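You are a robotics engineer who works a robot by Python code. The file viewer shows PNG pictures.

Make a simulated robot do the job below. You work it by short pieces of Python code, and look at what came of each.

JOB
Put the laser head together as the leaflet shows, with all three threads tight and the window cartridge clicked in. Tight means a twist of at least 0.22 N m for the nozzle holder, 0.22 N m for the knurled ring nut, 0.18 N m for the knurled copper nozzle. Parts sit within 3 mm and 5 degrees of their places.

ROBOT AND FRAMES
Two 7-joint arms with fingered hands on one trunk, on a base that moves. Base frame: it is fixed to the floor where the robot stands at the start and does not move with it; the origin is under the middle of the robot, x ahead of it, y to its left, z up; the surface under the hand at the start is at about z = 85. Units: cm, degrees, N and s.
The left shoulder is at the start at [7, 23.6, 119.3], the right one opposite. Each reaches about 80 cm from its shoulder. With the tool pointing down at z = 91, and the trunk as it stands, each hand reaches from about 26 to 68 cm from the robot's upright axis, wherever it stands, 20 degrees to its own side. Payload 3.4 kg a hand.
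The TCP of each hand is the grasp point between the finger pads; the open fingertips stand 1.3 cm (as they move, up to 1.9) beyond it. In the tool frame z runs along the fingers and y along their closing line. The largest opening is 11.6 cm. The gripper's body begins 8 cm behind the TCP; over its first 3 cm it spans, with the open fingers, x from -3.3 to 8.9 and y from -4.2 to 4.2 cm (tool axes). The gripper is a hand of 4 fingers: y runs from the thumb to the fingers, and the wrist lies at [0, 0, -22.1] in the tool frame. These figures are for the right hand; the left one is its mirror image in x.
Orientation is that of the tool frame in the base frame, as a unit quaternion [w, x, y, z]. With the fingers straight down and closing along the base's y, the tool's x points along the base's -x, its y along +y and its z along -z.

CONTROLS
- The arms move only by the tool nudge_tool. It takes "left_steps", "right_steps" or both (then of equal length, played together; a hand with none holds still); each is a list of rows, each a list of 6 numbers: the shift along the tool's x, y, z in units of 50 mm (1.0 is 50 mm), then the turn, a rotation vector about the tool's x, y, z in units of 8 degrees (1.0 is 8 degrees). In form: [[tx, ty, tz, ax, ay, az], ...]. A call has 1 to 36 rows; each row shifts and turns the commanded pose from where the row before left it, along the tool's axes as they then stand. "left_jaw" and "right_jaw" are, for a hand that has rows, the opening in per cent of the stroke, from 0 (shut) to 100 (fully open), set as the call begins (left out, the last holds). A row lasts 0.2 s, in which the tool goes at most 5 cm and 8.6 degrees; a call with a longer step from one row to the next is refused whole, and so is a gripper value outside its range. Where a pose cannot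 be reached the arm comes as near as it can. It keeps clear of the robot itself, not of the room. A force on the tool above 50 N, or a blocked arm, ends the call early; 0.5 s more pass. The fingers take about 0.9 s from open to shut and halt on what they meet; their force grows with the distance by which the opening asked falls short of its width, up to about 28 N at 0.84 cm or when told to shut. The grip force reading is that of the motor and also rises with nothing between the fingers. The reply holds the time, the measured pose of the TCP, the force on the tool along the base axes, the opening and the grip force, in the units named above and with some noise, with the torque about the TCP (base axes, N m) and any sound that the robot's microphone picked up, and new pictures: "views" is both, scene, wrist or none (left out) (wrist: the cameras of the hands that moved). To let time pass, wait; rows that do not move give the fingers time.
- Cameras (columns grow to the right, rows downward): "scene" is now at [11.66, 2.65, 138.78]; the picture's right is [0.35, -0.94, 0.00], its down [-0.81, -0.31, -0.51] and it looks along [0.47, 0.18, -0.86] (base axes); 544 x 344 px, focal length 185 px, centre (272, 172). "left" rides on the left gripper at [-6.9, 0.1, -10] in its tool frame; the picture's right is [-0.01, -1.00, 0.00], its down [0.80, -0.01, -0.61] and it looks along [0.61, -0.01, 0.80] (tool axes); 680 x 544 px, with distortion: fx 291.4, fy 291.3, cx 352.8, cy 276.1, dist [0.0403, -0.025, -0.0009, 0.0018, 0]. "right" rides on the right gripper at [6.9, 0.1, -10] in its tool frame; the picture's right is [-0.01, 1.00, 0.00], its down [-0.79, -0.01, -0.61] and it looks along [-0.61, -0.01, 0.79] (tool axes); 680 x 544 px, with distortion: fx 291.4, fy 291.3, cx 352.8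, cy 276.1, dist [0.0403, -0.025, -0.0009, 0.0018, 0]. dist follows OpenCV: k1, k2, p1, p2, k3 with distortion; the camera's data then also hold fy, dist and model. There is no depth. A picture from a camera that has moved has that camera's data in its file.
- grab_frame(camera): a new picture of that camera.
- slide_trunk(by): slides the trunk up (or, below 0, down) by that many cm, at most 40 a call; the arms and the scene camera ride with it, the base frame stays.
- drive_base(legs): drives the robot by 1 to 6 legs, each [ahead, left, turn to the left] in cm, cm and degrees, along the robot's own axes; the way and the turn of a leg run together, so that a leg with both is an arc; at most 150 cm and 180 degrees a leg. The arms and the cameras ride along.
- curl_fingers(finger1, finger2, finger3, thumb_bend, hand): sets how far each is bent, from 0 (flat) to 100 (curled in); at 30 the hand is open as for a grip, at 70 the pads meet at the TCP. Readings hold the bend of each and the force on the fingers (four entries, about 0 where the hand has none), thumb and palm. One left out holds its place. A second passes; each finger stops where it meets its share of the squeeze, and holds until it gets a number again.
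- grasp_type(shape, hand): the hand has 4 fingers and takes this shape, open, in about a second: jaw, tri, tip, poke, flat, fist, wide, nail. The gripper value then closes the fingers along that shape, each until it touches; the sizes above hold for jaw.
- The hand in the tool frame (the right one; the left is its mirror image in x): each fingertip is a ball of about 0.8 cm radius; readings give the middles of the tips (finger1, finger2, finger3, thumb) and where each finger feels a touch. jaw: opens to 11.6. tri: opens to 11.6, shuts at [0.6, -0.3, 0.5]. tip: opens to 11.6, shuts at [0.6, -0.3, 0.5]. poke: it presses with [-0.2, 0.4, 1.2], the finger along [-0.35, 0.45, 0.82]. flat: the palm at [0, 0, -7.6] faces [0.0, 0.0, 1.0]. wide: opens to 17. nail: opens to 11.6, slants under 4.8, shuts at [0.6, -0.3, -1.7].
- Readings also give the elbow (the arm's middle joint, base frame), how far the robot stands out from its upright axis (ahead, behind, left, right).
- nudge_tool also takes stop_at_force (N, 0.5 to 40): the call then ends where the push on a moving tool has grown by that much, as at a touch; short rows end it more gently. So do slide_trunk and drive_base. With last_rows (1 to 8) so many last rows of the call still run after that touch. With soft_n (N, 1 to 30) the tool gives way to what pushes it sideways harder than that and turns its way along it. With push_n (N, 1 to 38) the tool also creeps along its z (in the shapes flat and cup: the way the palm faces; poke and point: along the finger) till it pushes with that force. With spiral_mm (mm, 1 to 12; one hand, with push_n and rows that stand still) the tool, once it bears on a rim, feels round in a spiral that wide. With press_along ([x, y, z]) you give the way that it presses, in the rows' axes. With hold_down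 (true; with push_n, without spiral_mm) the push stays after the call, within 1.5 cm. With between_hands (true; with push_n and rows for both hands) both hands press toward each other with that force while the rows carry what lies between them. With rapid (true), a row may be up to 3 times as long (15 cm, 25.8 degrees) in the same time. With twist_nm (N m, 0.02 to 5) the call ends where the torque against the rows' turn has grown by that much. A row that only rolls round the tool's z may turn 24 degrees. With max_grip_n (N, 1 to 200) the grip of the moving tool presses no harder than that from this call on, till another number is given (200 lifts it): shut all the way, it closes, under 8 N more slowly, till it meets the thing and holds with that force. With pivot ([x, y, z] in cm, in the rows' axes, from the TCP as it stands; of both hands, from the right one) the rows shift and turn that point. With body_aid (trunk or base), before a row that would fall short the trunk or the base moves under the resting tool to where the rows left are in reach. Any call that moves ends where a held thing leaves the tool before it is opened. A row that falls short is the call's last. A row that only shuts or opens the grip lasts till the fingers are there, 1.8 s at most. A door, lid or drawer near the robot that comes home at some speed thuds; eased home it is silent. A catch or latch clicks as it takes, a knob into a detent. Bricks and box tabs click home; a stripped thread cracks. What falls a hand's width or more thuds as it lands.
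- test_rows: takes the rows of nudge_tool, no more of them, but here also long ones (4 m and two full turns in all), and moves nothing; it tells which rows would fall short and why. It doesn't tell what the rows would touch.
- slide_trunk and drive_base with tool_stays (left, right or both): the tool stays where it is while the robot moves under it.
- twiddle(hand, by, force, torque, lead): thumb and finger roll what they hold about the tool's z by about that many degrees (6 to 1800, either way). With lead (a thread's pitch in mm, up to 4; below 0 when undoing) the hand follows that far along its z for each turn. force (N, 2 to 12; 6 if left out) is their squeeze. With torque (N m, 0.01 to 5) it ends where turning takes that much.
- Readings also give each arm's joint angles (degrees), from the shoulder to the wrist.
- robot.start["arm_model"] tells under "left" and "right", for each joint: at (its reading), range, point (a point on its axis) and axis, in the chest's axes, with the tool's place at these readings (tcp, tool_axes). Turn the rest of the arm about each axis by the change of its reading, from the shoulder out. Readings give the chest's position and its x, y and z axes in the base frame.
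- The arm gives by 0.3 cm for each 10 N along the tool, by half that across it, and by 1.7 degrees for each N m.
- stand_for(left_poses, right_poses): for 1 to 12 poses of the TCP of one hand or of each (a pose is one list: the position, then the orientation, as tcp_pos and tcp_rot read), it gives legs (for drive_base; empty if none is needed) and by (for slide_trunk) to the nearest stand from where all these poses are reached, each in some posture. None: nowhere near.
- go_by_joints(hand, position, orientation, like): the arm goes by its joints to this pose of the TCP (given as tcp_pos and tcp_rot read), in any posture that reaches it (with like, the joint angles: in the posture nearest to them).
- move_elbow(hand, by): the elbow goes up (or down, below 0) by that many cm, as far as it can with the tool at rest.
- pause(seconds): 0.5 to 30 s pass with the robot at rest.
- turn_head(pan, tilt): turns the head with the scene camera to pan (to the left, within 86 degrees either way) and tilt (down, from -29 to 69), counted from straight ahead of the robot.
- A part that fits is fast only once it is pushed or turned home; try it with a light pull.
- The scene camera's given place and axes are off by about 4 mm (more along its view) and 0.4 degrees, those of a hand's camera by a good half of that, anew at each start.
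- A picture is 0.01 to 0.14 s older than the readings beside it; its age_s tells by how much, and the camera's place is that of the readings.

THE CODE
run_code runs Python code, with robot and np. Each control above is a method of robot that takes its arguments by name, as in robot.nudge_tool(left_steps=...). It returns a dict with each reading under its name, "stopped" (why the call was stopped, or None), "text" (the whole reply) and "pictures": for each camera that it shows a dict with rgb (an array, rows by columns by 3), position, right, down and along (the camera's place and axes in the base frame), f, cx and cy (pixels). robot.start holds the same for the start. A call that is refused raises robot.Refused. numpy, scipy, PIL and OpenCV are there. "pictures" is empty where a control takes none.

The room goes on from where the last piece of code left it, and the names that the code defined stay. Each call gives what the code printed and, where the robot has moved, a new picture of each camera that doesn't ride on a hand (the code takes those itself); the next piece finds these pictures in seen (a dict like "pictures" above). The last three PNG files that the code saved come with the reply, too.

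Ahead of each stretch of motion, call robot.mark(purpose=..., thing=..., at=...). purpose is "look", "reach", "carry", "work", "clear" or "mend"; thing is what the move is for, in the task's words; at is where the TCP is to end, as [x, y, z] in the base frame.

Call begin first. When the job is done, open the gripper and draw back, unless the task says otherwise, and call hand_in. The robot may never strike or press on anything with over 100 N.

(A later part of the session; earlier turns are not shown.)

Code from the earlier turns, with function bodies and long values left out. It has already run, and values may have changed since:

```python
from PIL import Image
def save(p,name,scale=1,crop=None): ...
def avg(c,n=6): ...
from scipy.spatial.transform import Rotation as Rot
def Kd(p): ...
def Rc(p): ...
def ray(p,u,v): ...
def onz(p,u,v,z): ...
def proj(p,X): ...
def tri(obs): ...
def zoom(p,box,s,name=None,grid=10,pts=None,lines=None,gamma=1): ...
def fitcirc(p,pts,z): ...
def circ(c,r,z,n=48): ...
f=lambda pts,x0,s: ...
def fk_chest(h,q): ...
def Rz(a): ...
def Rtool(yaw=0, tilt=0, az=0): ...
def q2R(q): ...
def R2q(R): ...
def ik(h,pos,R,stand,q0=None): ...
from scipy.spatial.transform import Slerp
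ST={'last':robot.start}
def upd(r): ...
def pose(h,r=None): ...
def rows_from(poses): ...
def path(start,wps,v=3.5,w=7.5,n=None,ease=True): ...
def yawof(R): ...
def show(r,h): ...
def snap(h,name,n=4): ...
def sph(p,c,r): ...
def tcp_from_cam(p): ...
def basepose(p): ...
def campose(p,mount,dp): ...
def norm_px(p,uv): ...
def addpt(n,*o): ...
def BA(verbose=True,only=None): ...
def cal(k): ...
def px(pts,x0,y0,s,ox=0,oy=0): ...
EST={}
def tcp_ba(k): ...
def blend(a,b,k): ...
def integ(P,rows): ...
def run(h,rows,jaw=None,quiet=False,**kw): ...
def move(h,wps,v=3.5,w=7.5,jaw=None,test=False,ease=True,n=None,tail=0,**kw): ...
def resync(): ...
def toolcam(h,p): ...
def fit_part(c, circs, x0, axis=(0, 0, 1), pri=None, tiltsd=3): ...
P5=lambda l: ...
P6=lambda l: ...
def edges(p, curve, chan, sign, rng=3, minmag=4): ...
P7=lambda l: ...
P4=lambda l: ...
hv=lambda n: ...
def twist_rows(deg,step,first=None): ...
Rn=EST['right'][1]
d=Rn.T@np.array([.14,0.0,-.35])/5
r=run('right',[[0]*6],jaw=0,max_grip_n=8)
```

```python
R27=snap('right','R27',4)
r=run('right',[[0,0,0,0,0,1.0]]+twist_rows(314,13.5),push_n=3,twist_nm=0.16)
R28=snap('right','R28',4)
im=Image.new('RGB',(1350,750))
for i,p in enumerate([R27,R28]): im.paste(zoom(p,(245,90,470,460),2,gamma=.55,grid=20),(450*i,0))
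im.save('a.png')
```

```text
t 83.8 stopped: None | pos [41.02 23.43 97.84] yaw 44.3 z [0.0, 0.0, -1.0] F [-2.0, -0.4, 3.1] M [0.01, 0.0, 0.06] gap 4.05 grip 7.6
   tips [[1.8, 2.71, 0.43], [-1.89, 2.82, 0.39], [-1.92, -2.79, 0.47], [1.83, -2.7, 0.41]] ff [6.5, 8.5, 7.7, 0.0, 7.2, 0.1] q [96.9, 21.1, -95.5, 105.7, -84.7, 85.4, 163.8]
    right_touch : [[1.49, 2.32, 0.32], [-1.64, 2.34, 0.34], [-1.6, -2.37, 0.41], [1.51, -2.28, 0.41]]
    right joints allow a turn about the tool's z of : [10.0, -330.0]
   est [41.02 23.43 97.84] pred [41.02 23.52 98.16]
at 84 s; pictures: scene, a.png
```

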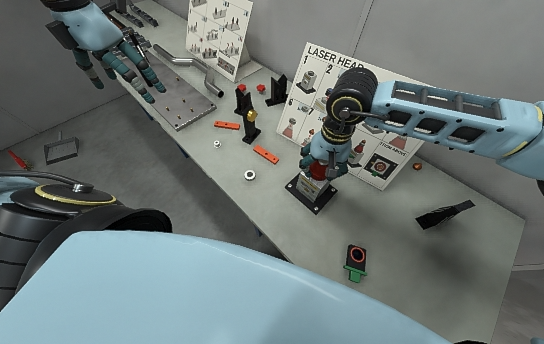

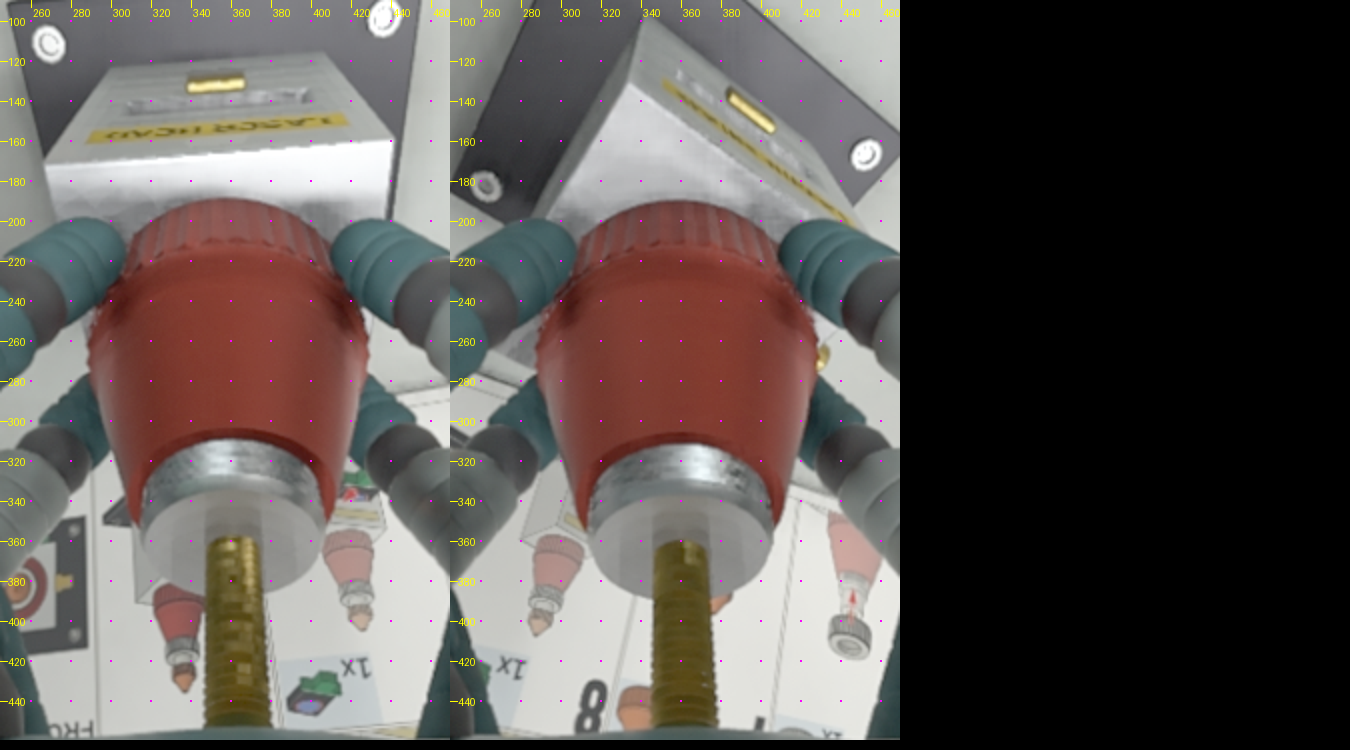

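```python
def restroke(h,dz,back,jaw_open,grip,dxy=(0,0)):
    Rn=EST[h][1]; d=Rn.T@np.array([dxy[0],dxy[1],dz])/5
    run(h,[[d[0],d[1],d[2],0,0,0],[0]*6]+twist_rows(-back,23.5),jaw=jaw_open)
    return run(h,[[0]*6],jaw=0,max_grip_n=grip)
r=restroke('right',.2,322,56,8)
if r['stopped'] is None:
    r=run('right',[[0,0,0,0,0,1.0]]+twist_rows(314,12),push_n=3,twist_nm=0.16)
    R29=snap('right','R29',4); zoom(R29,(200,40,520,460),2,'a.png',gamma=.55,grid=20)
```

```text
t 87.7 stopped: None | pos [41.09 23.43 97.97] yaw 6.3 z [-0.002, 0.002, -1.0] F [0.2, 0.8, 0.4] M [0.02, 0.0, 0.01] gap 6.43 grip 0.0
   tips [[1.92, 4.08, 0.43], [-1.87, 4.08, 0.45], [-1.83, -3.95, 0.35], [1.93, -4.09, 0.42]] ff [0.0, 0.0, 0.0, 0.0, 0.1, 0.0] q [90.9, 21.6, -89.7, 105.9, -89.1, 90.2, -158.2]
    right joints allow a turn about the tool's z of : [330.0, -10.0]
   est [41.04 23.43 98.02] pred [41.02 23.43 98.04]
t 89.2 stopped: None | pos [41.1  23.59 97.91] yaw 6.2 z [-0.002, 0.002, -1.0] F [0.5, -0.7, -0.2] M [0.01, 0.0, 0.05] gap 3.96 grip 8.0
   tips [[1.92, 2.79, 0.39], [-1.92, 2.79, 0.56], [-1.87, -2.81, 0.39], [1.96, -2.68, 0.36]] ff [6.0, 6.9, 6.0, 0.0, 7.1, 0.0] q [90.8, 21.5, -89.8, 105.7, -89.2, 90.1, -158.0]
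    left_mean force : [-0.2, -0.07, -0.06]
    right_mean force : [0.06, -0.03, 0.07]
    right_touch : [[1.55, 2.37, 0.39], [-1.62, 2.33, 0.54], [-1.5, -2.33, 0.47], [1.68, -2.2, 0.38]]
    right joints allow a turn about the tool's z of : [330.0, -10.0]
   est [41.06 23.48 97.99] pred [41.04 23.43 98.02]
t 95.4 stopped: None | pos [41.1  23.52 97.66] yaw 44.3 z [0.003, -0.001, -1.0] F [1.1, -1.5, 1.8] M [0.01, 0.01, 0.08] gap 3.99 grip 7.7
   tips [[1.85, 2.73, 0.37], [-1.89, 2.81, 0.37], [-1.87, -2.81, 0.39], [1.96, -2.68, 0.36]] ff [6.4, 8.3, 8.5, 0.0, 8.9, 0.1] q [89.0, 21.1, -88.2, 105.5, -90.7, 91.7, 164.0]
    right_touch : [[1.5, 2.32, 0.43], [-1.55, 2.26, 0.47], [-1.6, -2.32, 0.41], [1.57, -2.17, 0.39]]
    right joints allow a turn about the tool's z of : [0.0, -330.0]
   est [41.1  23.52 97.66] pred [41.06 23.48 97.99]
at 95 s; pictures: scene, a.png
```

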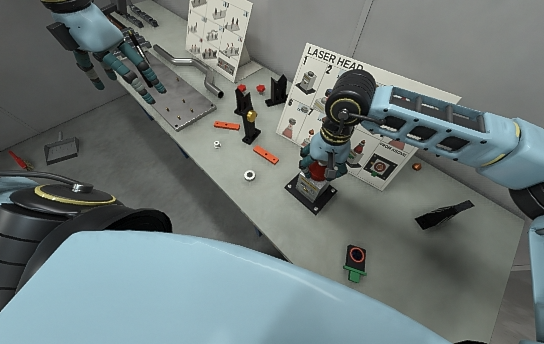

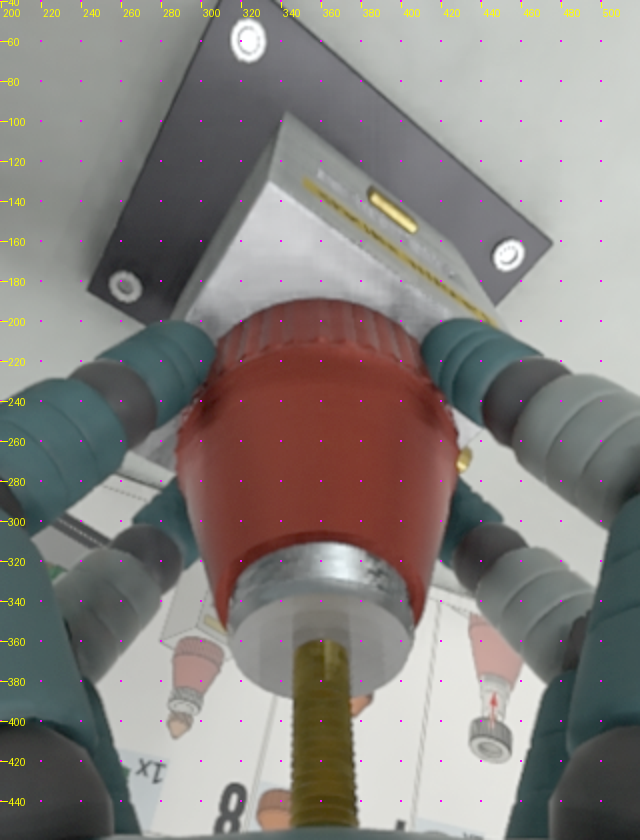

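```python
r=restroke('right',.2,322,56,8)
if r['stopped'] is None:
    r=run('right',[[0,0,0,0,0,.8]]+twist_rows(310,9),push_n=3,twist_nm=0.2)
    R30=snap('right','R30',4); zoom(R30,(200,40,520,460),2,'a.png',gamma=.55,grid=20)
```

```text
t 99.2 stopped: None | pos [40.94 23.51 97.76] yaw 6.2 z [0.0, 0.0, -1.0] F [0.9, 0.5, 0.2] M [0.02, 0.0, 0.03] gap 6.45 grip 0.0
   tips [[1.87, 4.04, 0.36], [-1.89, 4.01, 0.5], [-1.93, -4.07, 0.48], [1.94, -4.1, 0.37]] ff [0.0, 0.0, 0.1, 0.1, 0.1, 0.0] q [88.6, 21.3, -87.7, 105.7, -90.9, 92.0, -158.0]
    right joints allow a turn about the tool's z of : [330.0, -10.0]
   est [41.05 23.52 97.83] pred [41.1  23.52 97.86]
t 100.8 stopped: None | pos [40.94 23.51 97.74] yaw 6.1 z [0.0, 0.0, -1.0] F [0.6, 0.0, 0.1] M [0.01, -0.02, 0.02] gap 3.94 grip 7.4
   tips [[1.83, 2.82, 0.54], [-1.88, 2.79, 0.34], [-1.85, -2.69, 0.45], [1.92, -2.62, 0.35]] ff [6.4, 6.4, 6.5, 0.0, 6.1, 0.0] q [88.6, 21.3, -87.7, 105.7, -90.9, 92.0, -157.8]
    left_mean force : [0.07, -0.17, 0.03]
    right_mean force : [0.05, -0.07, 0.0]
    right_touch : [[1.64, 2.3, 0.51], [-1.53, 2.26, 0.4], [-1.59, -2.28, 0.47], [1.49, -2.13, 0.37]]
    right joints allow a turn about the tool's z of : [330.0, -10.0]
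   est [41.02 23.51 97.8 ] pred [41.05 23.52 97.83]
t 104.2 stopped: stopped in row 15 (right hand): the torque grew by the amount asked; the commanded pose is now the measured one | pos [41.02 23.62 97.57] yaw -108.0 z [0.0, 0.003, -1.0] F [-1.2, 2.2, -0.6] M [-0.01, -0.01, -0.41] gap 3.91 grip 7.9
   tips [[1.83, 2.82, 0.54], [-1.88, 2.64, 0.41], [-1.93, -2.76, 0.49], [1.92, -2.62, 0.35]] ff [7.3, 9.0, 6.5, 0.0, 9.8, 0.0] q [87.2, 21.4, -86.5, 105.9, -92.0, 92.9, -43.7]
    right_touch : [[1.59, 2.32, 0.44], [-1.51, 2.23, 0.34], [-1.58, -2.27, 0.46], [1.54, -2.35, 0.37]]
    right joints allow a turn about the tool's z of : [220.0, -120.0]
    stopped in row 15 (right hand) : the torque grew by the amount asked; the commanded pose is now the measured one
   est [41.02 23.62 97.57] pred [41.02 23.51 97.8 ]
at 104 s; pictures: scene, a.png
```

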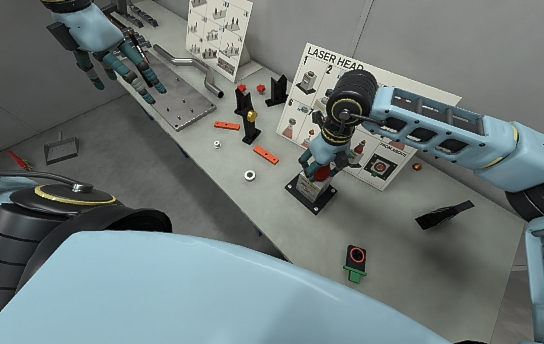

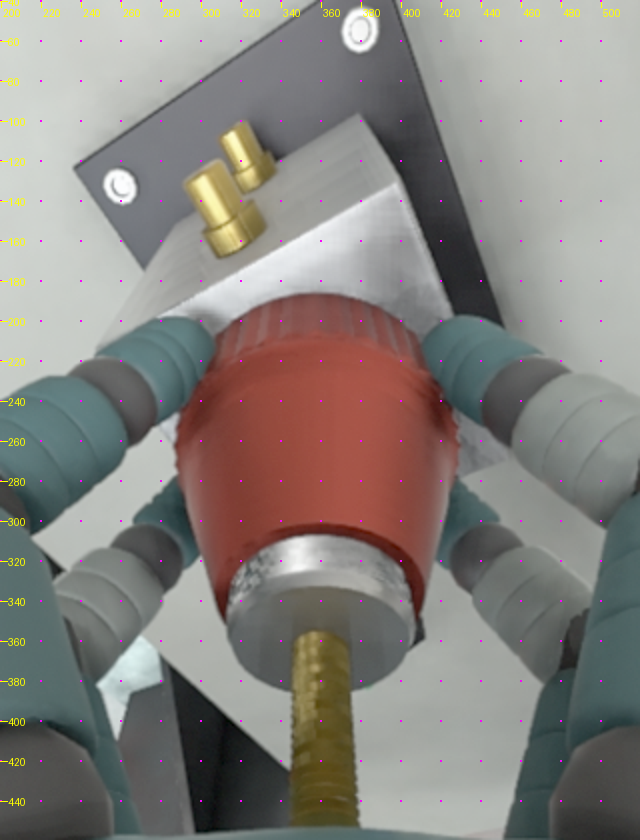

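```python
for i in range(6):
    r=run('right',[[0,0,0,0,0,1.5/8],[0]*6],quiet=True)
    print(r['clock'],r['stopped'],'yaw %.1f'%yawof(pose('right')[1]),r['right_moment'],r['right_ft_force'],[ (k,r[k]) for k in r if 'sound' in k or 'heard' in k])
    if r['right_moment'][2]>0.29: break
print(r['text'])
```

```text
104.8 None yaw -109.5 [0.01, -0.04, -0.13] [2.2, 1.3, 1.4] []
105.2 None yaw -110.5 [0.0, -0.04, 0.02] [0.8, -0.7, 0.0] []
105.7 None yaw -111.6 [0.02, 0.01, 0.19] [0.0, -1.4, 0.8] []
106.3 None yaw -113.0 [-0.01, 0.05, 0.42] [-1.5, 0.0, 1.4] []
clock: 106.3
left_tcp_pos: [12.05, 57.32, 114.59]
left_tcp_rot: [0.0, -0.293, 0.956, 0.0]
left_ft_force: [0.8, -0.3, -0.4]
left_moment: [-0.01, 0.0, 0.0]
left_finger_gap: 11.58
left_grip_force: 0.0
left_shape: jaw
left_bend: [30.0, 30.0, 30.0, 30.0]
left_finger forces: [0.0, 0.0, 0.1, 0.1, 0.0, 0.0]
left_fingertips: [[-1.88, 6.58, 0.45], [1.92, 6.57, 0.51], [1.84, -6.58, 0.54], [-1.93, -6.63, 0.51]]
left_joint angles: [24.9, 115.6, -8.5, 110.2, -61.6, 98.1, -75.2]
left_elbow: [-15.31, 45.12, 130.98]
right_tcp_pos: [41.02, 23.65, 97.56]
right_tcp_rot: [-0.001, 0.834, 0.552, 0.003]
right_ft_force: [-1.5, 0.0, 1.4]
right_moment: [-0.01, 0.05, 0.42]
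right_finger_gap: 3.93
right_grip_force: 8.0
right_shape: jaw
right_bend: [57.0, 57.0, 57.0, 56.0]
right_finger forces: [9.6, 6.6, 9.9, 0.0, 7.1, 0.0]
right_fingertips: [[1.94, 2.71, 0.45], [-1.88, 2.64, 0.41], [-1.94, -2.73, 0.58], [1.92, -2.62, 0.35]]
right_touch: [[1.6, 2.32, 0.44], [-1.57, 2.3, 0.4], [-1.52, -2.32, 0.49], [1.6, -2.25, 0.37]]
right_joint angles: [87.2, 21.4, -86.6, 105.9, -92.3, 92.8, -38.7]
right_elbow: [52.68, -5.1, 118.11]
right joints allow a turn about the tool's z of: [210.0, -130.0]
trunk travel left (down, up): [-70.1, 23.9]
robot x, y, heading: [8.02, 2.28, 34.0]
stands out: [48.2, 26.3, 55.6, 36.1]
chest position: [7.73, 2.4, 119.49]
chest axes: [[0.83, 0.5577, -0.0017], [-0.5577, 0.83, -0.0014], [0.0006, 0.0022, 1.0]]
head pan, tilt: [20.7, 59.3]
at 106 s; pictures: scene
```

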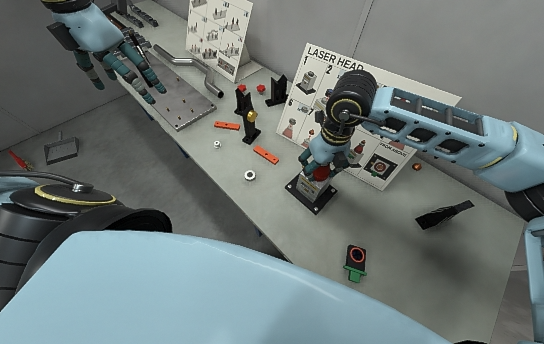

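```python
robot.mark(purpose="clear",thing="nozzle holder",at=[41.05,23.55,109])
EST['right']=pose('right')
r=run('right',[[0]*6],jaw=60)
r=move('right',[([41.05,23.55,104],Rtool(235)),([43,22,110],Rtool(205))],w=8.3)
R31=snap('right','R31',6); save(R31,'a.png',1.5)
S2=snap('scene','S2',6); zoom(S2,(195,75,335,220),7,'b.png')
cL,cS,c17=cal('L0'),cal('S0'),cal('R17')
print('roller',tri([(cL,237,101),(cS,151,125),(c17,336,408)]))
print('roller top corner',tri([(cL,199,85),(c17,354,428)]))
print('cer',tri([(cL,252.2,200.6),(cS,129.2,168.7),(c17,409,377)]))
stand=(7.8,2.4,34,119.45)
for n,p,yws in [('cer',[25.1,57,86.6],[90,130]),('body',[41.05,23.55,104],[120,170,215]),('nut',[27.8,39,86.4],[170,200])]:
    for yw in yws:
        q,e,el=ik('left',p,Rtool(yw),stand); print(n,yw,q.round(0),round(e,2),el.round(0))
```

```text
t 107.4 stopped: None | pos [41.11 23.61 97.69] yaw -113.7 z [0.005, 0.003, -1.0] F [-0.7, 0.0, -0.2] M [0.0, 0.01, 0.01] gap 6.99 grip 0.1
   tips [[1.94, 4.25, 0.39], [-1.83, 4.32, 0.4], [-1.9, -4.44, 0.54], [1.86, -4.34, 0.36]] ff [0.1, 0.1, 0.1, 0.0, 0.0, 0.0] q [87.2, 21.4, -86.6, 105.8, -92.3, 92.8, -38.1]
    left_mean force : [-0.08, 0.08, 0.02]
    right_mean force : [-0.6, -0.29, 0.64]
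    right joints allow a turn about the tool's z of : [210.0, -130.0]
   est [41.05 23.64 97.6 ] pred [41.02 23.65 97.56]
t 109.4 stopped: None | pos [ 43.12  21.78 110.03] yaw -155.4 z [-0.008, 0.0, -1.0] F [0.0, 0.1, 0.7] M [-0.02, 0.03, 0.03] gap 6.99 grip 0.0
   tips [[1.94, 4.25, 0.39], [-1.83, 4.32, 0.4], [-1.96, -4.29, 0.47], [1.86, -4.34, 0.36]] ff [0.0, 0.0, 0.1, 0.0, 0.0, 0.1] q [102.2, 24.2, -80.2, 101.7, -75.5, 101.6, -0.7]
    right joints allow a turn about the tool's z of : [210.0, -170.0]
   est [ 43.04  21.93 110.01] pred [ 43.  22. 110.]
roller (array([38.05, 53.17, 95.59]), [array([ 1.72, -3.75]), array([-0.98,  0.18]), array([0.34, 0.3 ])])
roller top corner (array([37.13, 55.24, 97.2 ]), [array([10.76, 27.46]), array([-13.58,  -0.22])])
cer (array([25.1 , 57.07, 86.71]), [array([0.01, 0.36]), array([-0.04, -0.1 ]), array([-0.14, -0.28])])
cer 90 [  34.   63.  -40.  100. -112.   91.   -7.] 0.0 [ -5.  51. 109.]
cer 130 [  34.   63.  -40.  100. -112.   91.   33.] 0.0 [ -5.  51. 109.]
body 120 [-63. 144.  75. 119. -71.  68.  75.] 6.49 [ 10.  49. 130.]
body 170 [-63. 144.  75. 119. -71.  68. 125.] 6.49 [ 10.  49. 130.]
body 215 [ -63.  144.   77.  128.  -82.   67. -169.] 8.12 [ 10.  49. 130.]
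nut 170 [-57. 144.  30. 123. -85.  44. 117.] 0.0 [  9.  49. 130.]
nut 200 [-57. 144.  30. 123. -85.  44. 147.] 0.0 [  9.  49. 130.]
at 109 s; pictures: scene, a.png, b.png
```

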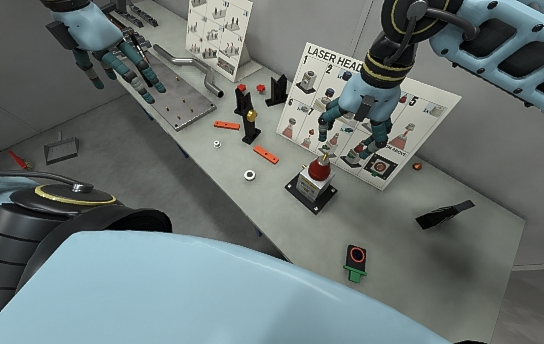

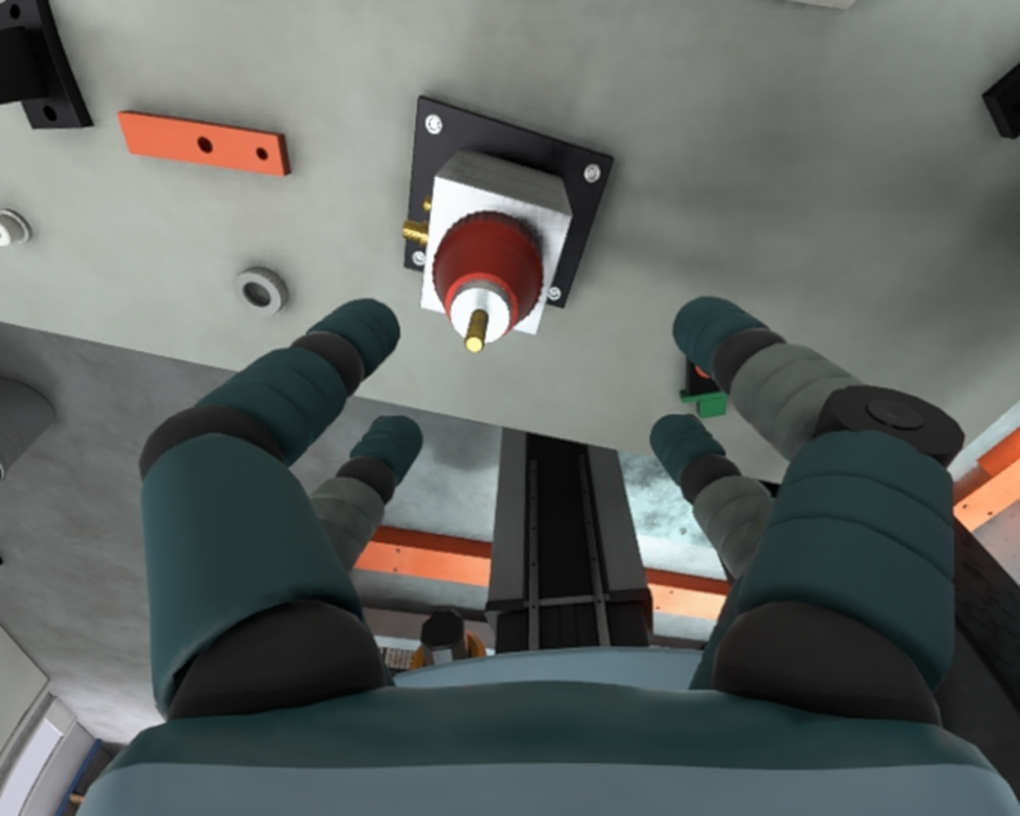

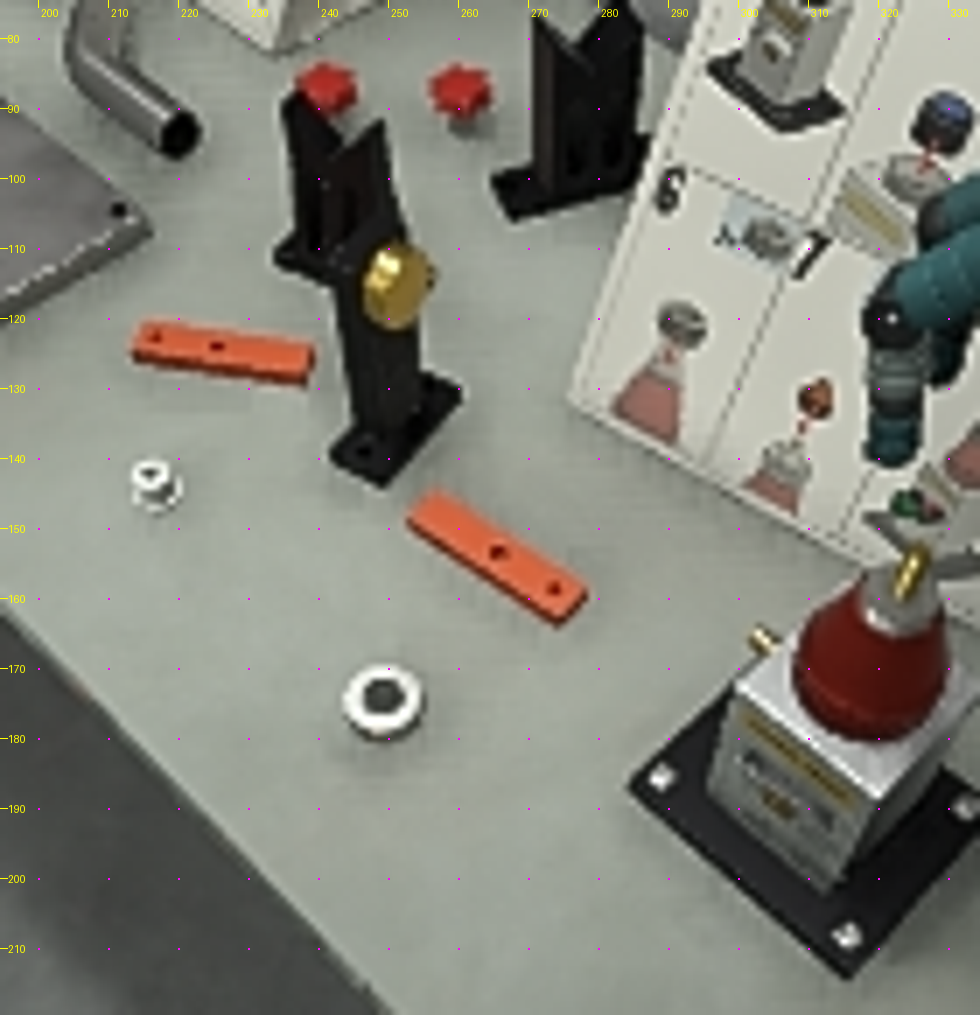

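```python
EST['left']=pose('left')
def longrows(start,wps,v=15,w=25):
    poses=[start]
    for p,R in wps:
        p=np.array(p,float); p0,Ra=poses[-1]; n=int(np.ceil(max(np.linalg.norm(p-p0)/v,np.degrees(Rot.from_matrix(Ra.T@R).magnitude())/w,1)))
        sl=Slerp([0,1],Rot.from_matrix([Ra,R]))
        poses+=[(p0+(p-p0)*k/n,sl(k/n).as_matrix()) for k in range(1,n+1)]
    return rows_from(poses)
wps=[([25.1,57.07,97],Rtool(100)),([25.1,57.07,86.6],Rtool(120)),([25.1,57.07,95],Rtool(120)),([32,42,110],Rtool(140)),([41.05,23.55,112],Rtool(160)),([41.05,23.55,103.6],Rtool(160))]
for k in [2,4,6]:
    rows=longrows(EST['left'],wps[:k]); print(len(rows),robot.test_rows(left_steps=rows)['text'])
print(robot.stand_for(left_poses=[[41.05,23.55,104]+R2q(Rtool(160)),[41.05,23.55,112]+R2q(Rtool(160)),[25.1,57.07,86.6]+R2q(Rtool(120))])['text'])
for q0 in [[105,20,-95,105,-80,85,0],[105,20,95,105,80,85,0],[60,30,-60,105,-100,90,0]]:
    for yw in [120,170,215]:
        q,e,el=ik('left',[41.05,23.55,104],Rtool(yw),stand,q0); print(yw,q.round(0),round(e,2),el.round(0))
```

```text
4 every row is in reach
left fingertips at the last pose, as now bent (base frame): [[18.4, 55.3, 86.1], [20.3, 52.0, 86.1], [31.8, 58.6, 86.1], [29.9, 61.9, 86.1]]
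7 every row is in reach
left fingertips at the last pose, as now bent (base frame): [[26.2, 38.0, 109.5], [29.2, 35.6, 109.5], [37.7, 45.7, 109.5], [34.8, 48.1, 109.5]]
10 left hand would fall short: row 9, 10 (row 9: joint 1, 2 at its end (1 is at the shoulder); short by 9.3 cm and 9.0 degrees; the last pose is in reach with the trunk moved by -30.0 cm; with body_aid the robot looks for a place from which the rows are in reach)
left fingertips at the last pose, as now bent (base frame): [[36.9, 17.9, 103.1], [40.5, 16.5, 103.1], [45.0, 28.9, 103.1], [41.5, 30.2, 103.1]]
legs: [[7.5, 0.0, 0.0]]
by: 0.0
120 [105.  17. -94. 101. -75.  88.  79.] 0.0 [ 19.  45. 126.]
170 [105.  17. -94. 101. -75.  88. 129.] 0.0 [ 19.  45. 126.]
215 [ 120.   14. -109.  101.  -62.   76.  169.] 0.0 [ 18.  42. 132.]
120 [ 96. -20. 144.   5.  56. 112.  17.] 16.14 [ 27.  34. 120.]
170 [ 96. -20. 144.   5.  56. 112.  67.] 16.14 [ 27.  34. 120.]
215 [ 96. -20. 144.   5.  56. 112. 112.] 16.14 [ 27.  34. 120.]
120 [ 79.  13. -67. 101. -98. 112.  80.] 0.0 [ 21.  43. 115.]
170 [ 79.  13. -67. 101. -98. 112. 130.] 0.0 [ 21.  43. 115.]
215 [ 77.  13. -66.  98. -98. 112. 169.] 1.66 [ 21.  43. 115.]
at 109 s; pictures: scene
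```

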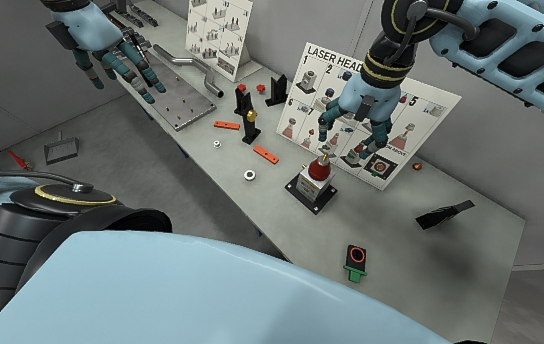

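```python
def fk(h,q,stand):
    t,R,pts=fk_chest(h,q); Rb=Rz(stand[2]); o=np.array([stand[0],stand[1],stand[3]])
    return Rb@t+o,Rb@R,(Rb@pts.T).T+o
qn=np.array(ST['last']['left_joint angles'])
for like in [[90,60,-95,100,-80,80,0],[75,60,-80,100,-90,90,0],[105,55,-105,100,-70,80,0]]:
    q,e,el=ik('left',[24.5,57.5,100],Rtool(100),stand,like); print(q.round(0),e,el)
    print(np.array([np.r_[fk('left',qn+(q-qn)*s,stand)[0],fk('left',qn+(q-qn)*s,stand)[1][:,2]] for s in np.linspace(0,1,6)]).round(1))
    qq=q
    for p,R in [([25.1,57.07,86.6],Rtool(120)),([32,42,110],Rtool(140)),([41.05,23.55,112],Rtool(160)),([41.05,23.55,103.6],Rtool(160)),([27.8,39,86.4],Rtool(190))]:
        qq,e,el=ik('left',p,R,stand,qq); print('   ',qq.round(0),round(e,2),el.round(0))
```

```text
[ 97.  74. -93. 104. -87.  93.   6.] 0.00012662188535899393 [ -5.52  52.42 120.62]
[[ 11.9  57.2 114.9   0.    0.   -1. ]
 [ 11.5  58.8 110.6   0.1  -0.1  -1. ]
 [ 13.5  59.1 106.3   0.1  -0.1  -1. ]
 [ 17.1  58.4 102.9   0.1  -0.1  -1. ]
 [ 21.1  57.6 100.8   0.1  -0.1  -1. ]
 [ 24.5  57.5 100.    0.   -0.   -1. ]]
    [  83.   70. -101.  100.  -95.   73.   27.] 0.0 [ -4.  53. 118.]
    [107.  53. -87. 110. -74. 102.  75.] 0.0 [  4.  52. 125.]
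    [109.  16. -84.  95. -71.  99. 118.] 0.0 [ 19.  44. 129.]
    [101.  17. -91. 101. -79.  91. 120.] 0.0 [ 19.  45. 125.]
    [  87.   57. -109.  123. -103.   73.  134.] 0.0 [  2.  53. 118.]
[ 81.  74. -75. 104. -91.  97.   6.] 9.896931120710975e-05 [ -5.37  52.46 118.71]
[[ 11.9  57.2 114.9   0.    0.   -1. ]
 [ 11.7  58.9 111.    0.1  -0.1  -1. ]
 [ 13.3  59.4 106.9   0.1  -0.1  -1. ]
 [ 16.5  59.1 103.5   0.1  -0.1  -1. ]
 [ 20.5  58.2 101.2   0.   -0.1  -1. ]
 [ 24.5  57.5 100.    0.    0.   -1. ]]
    [ 69.  70. -83. 100. -99.  78.  26.] 0.0 [ -4.  52. 116.]
    [ 95.  51. -73. 110. -80. 109.  77.] 0.0 [  5.  53. 122.]
    [100.  14. -75.  95. -79. 107. 120.] 0.0 [ 20.  44. 125.]
    [ 92.  17. -81. 101. -86.  99. 121.] 0.0 [ 20.  45. 121.]
    [  75.   59.  -96.  123. -107.   79.  133.] 0.0 [  1.  53. 115.]
[ 109.   73. -108.  104.  -84.   89.    6.] 0.00020472514556421563 [ -5.54  52.31 122.18]
[[ 11.9  57.2 114.9   0.    0.   -1. ]
 [ 11.5  58.7 110.3   0.1  -0.1  -1. ]
 [ 14.   58.6 105.8   0.1  -0.2  -1. ]
 [ 18.   57.7 102.4   0.1  -0.2  -1. ]
 [ 21.9  56.9 100.4   0.1  -0.1  -1. ]
 [ 24.5  57.5 100.   -0.   -0.   -1. ]]
    [  95.   69. -115.  100.  -92.   70.   27.] 0.0 [ -3.  53. 119.]
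    [117.  52. -99. 110. -70.  96.  74.] 0.0 [  3.  52. 128.]
    [116.  16. -92.  95. -65.  93. 115.] 0.0 [ 18.  43. 131.]
    [109.  17. -98. 101. -72.  84. 118.] 0.0 [ 19.  44. 128.]
    [  97.   55. -120.  123. -100.   68.  135.] 0.0 [  3.  53. 120.]
at 109 s; pictures: none, as the robot has not moved
```

```python
robot.mark(purpose="reach",thing="ceramic ring",at=[25.1,57.07,86.7])
r=upd(robot.grasp_type(shape='tri',hand='left')); show(r,'left'); print(r['left_bend'])
L1=snap('left','L1',6)
r=upd(robot.go_by_joints(hand='left',position=[24.8,57.3,100.],orientation=[float(x) for x in R2q(Rtool(100))],like=[103,73,-100,104,-85,91,6])); show(r,'left')
EST['left']=pose('left')
L2=snap('left','L2',6); save(L1,'a.png',1.5); save(L2,'b.png',1.5)
```

```text
t 110.3 stopped: None | pos [ 12.09  57.34 114.58] yaw 34.1 z [0.0, 0.0, -1.0] F [-0.1, 0.6, 0.3] M [0.02, 0.03, -0.01] gap 11.58 grip 0.0
   tips [[-1.88, 6.58, 0.45], [1.92, 6.57, 0.51], [1.84, -6.58, 0.54], [-1.93, -6.63, 0.51]] ff [0.0, 0.0, 0.0, 0.0, 0.0, 0.1] q [24.8, 115.7, -8.2, 110.0, -61.5, 98.3, -75.2]
[30.0, 30.0, 30.0, 30.0]
t 112.7 stopped: None | pos [24.87 57.52 99.9 ] yaw 100.0 z [-0.002, 0.001, -1.0] F [-0.2, -0.2, -0.5] M [0.01, -0.02, 0.04] gap 11.58 grip 0.0
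   tips [[-1.88, 6.58, 0.45], [1.92, 6.57, 0.51], [1.84, -6.58, 0.54], [-1.93, -6.63, 0.51]] ff [0.1, 0.1, 0.1, 0.0, 0.1, 0.0] q [96.3, 74.1, -93.1, 104.7, -87.8, 92.4, 6.7]
at 113 s; pictures: scene, a.png, b.png
```

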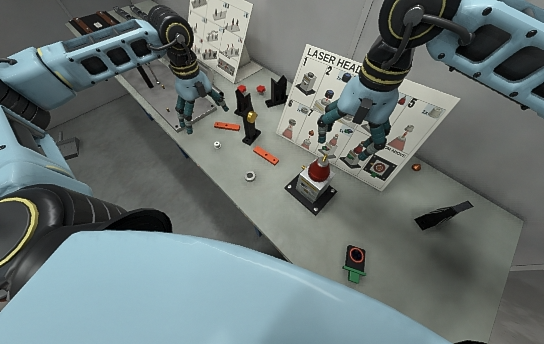

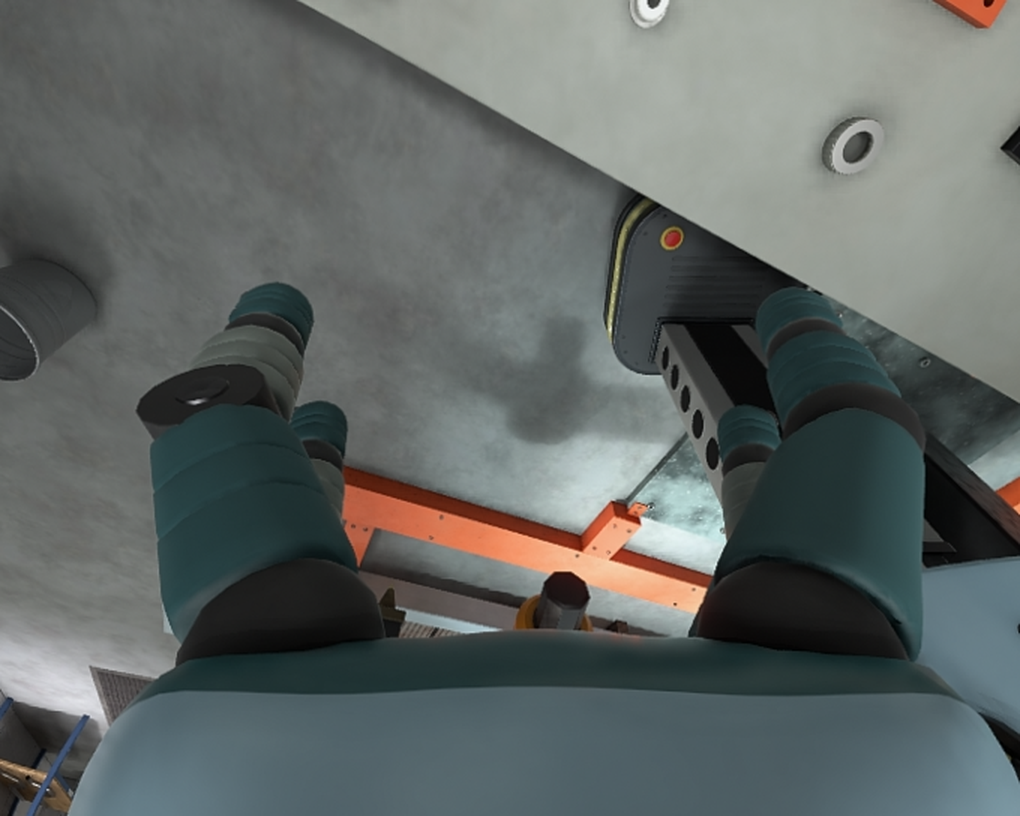

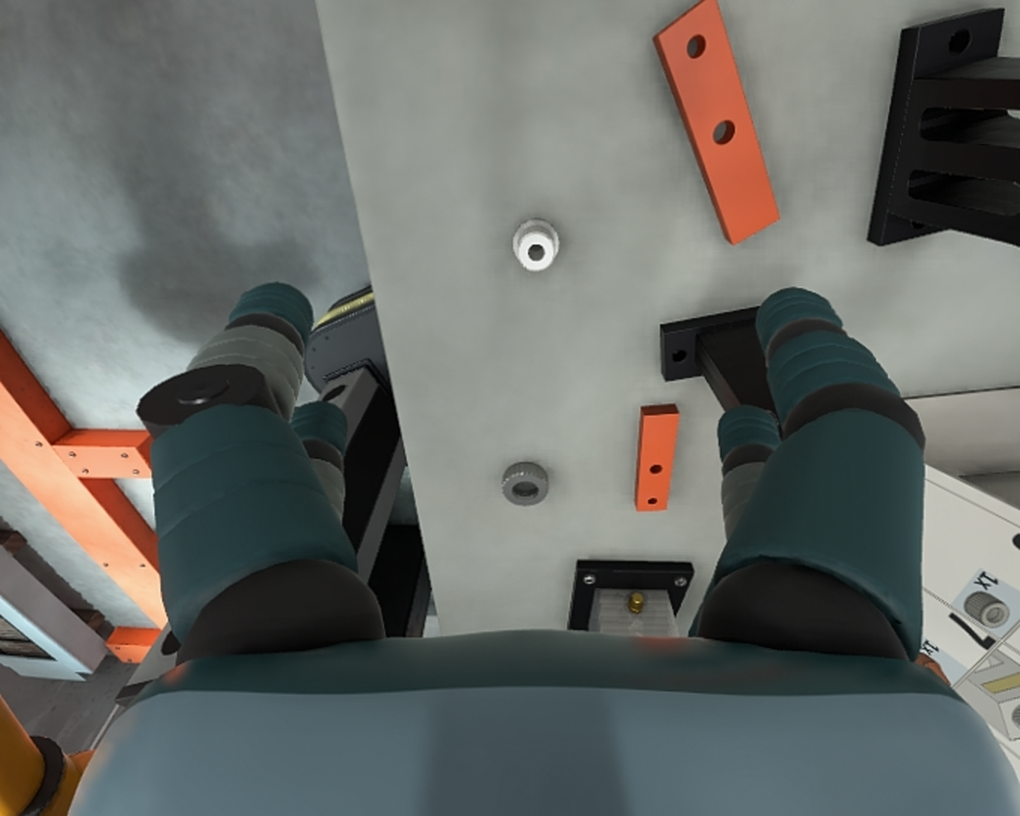

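```python
im=Image.new('RGB',(1300,900))
im.paste(zoom(L2,(145,180,245,310),6,gamma=.7),(0,0))
im.paste(zoom(L2,(470,180,570,310),6,gamma=.7),(650,0))
im.save('a.png')
im=Image.new('RGB',(1320,1150))
im.paste(zoom(L2,(335,140,380,187),14),(0,0))
im.paste(zoom(L2,(328,300,373,345),14,gamma=.8),(660,0))
im.paste(zoom(L1,(542,72,597,122),9,gamma=.9),(0,680))
im.paste(zoom(L2,(375,365,470,425),8,gamma=.7),(530,660))
im.save('b.png')
im=Image.new('RGB',(1320,1150))
im.paste(zoom(R31,(260,55,420,245),6,gamma=.8),(0,0))
im.paste(zoom(R31,(152,172,197,217),8,gamma=.9),(960,0))
im.save('c.png')
```

```text
at 113 s; pictures: a.png, b.png, c.png
```

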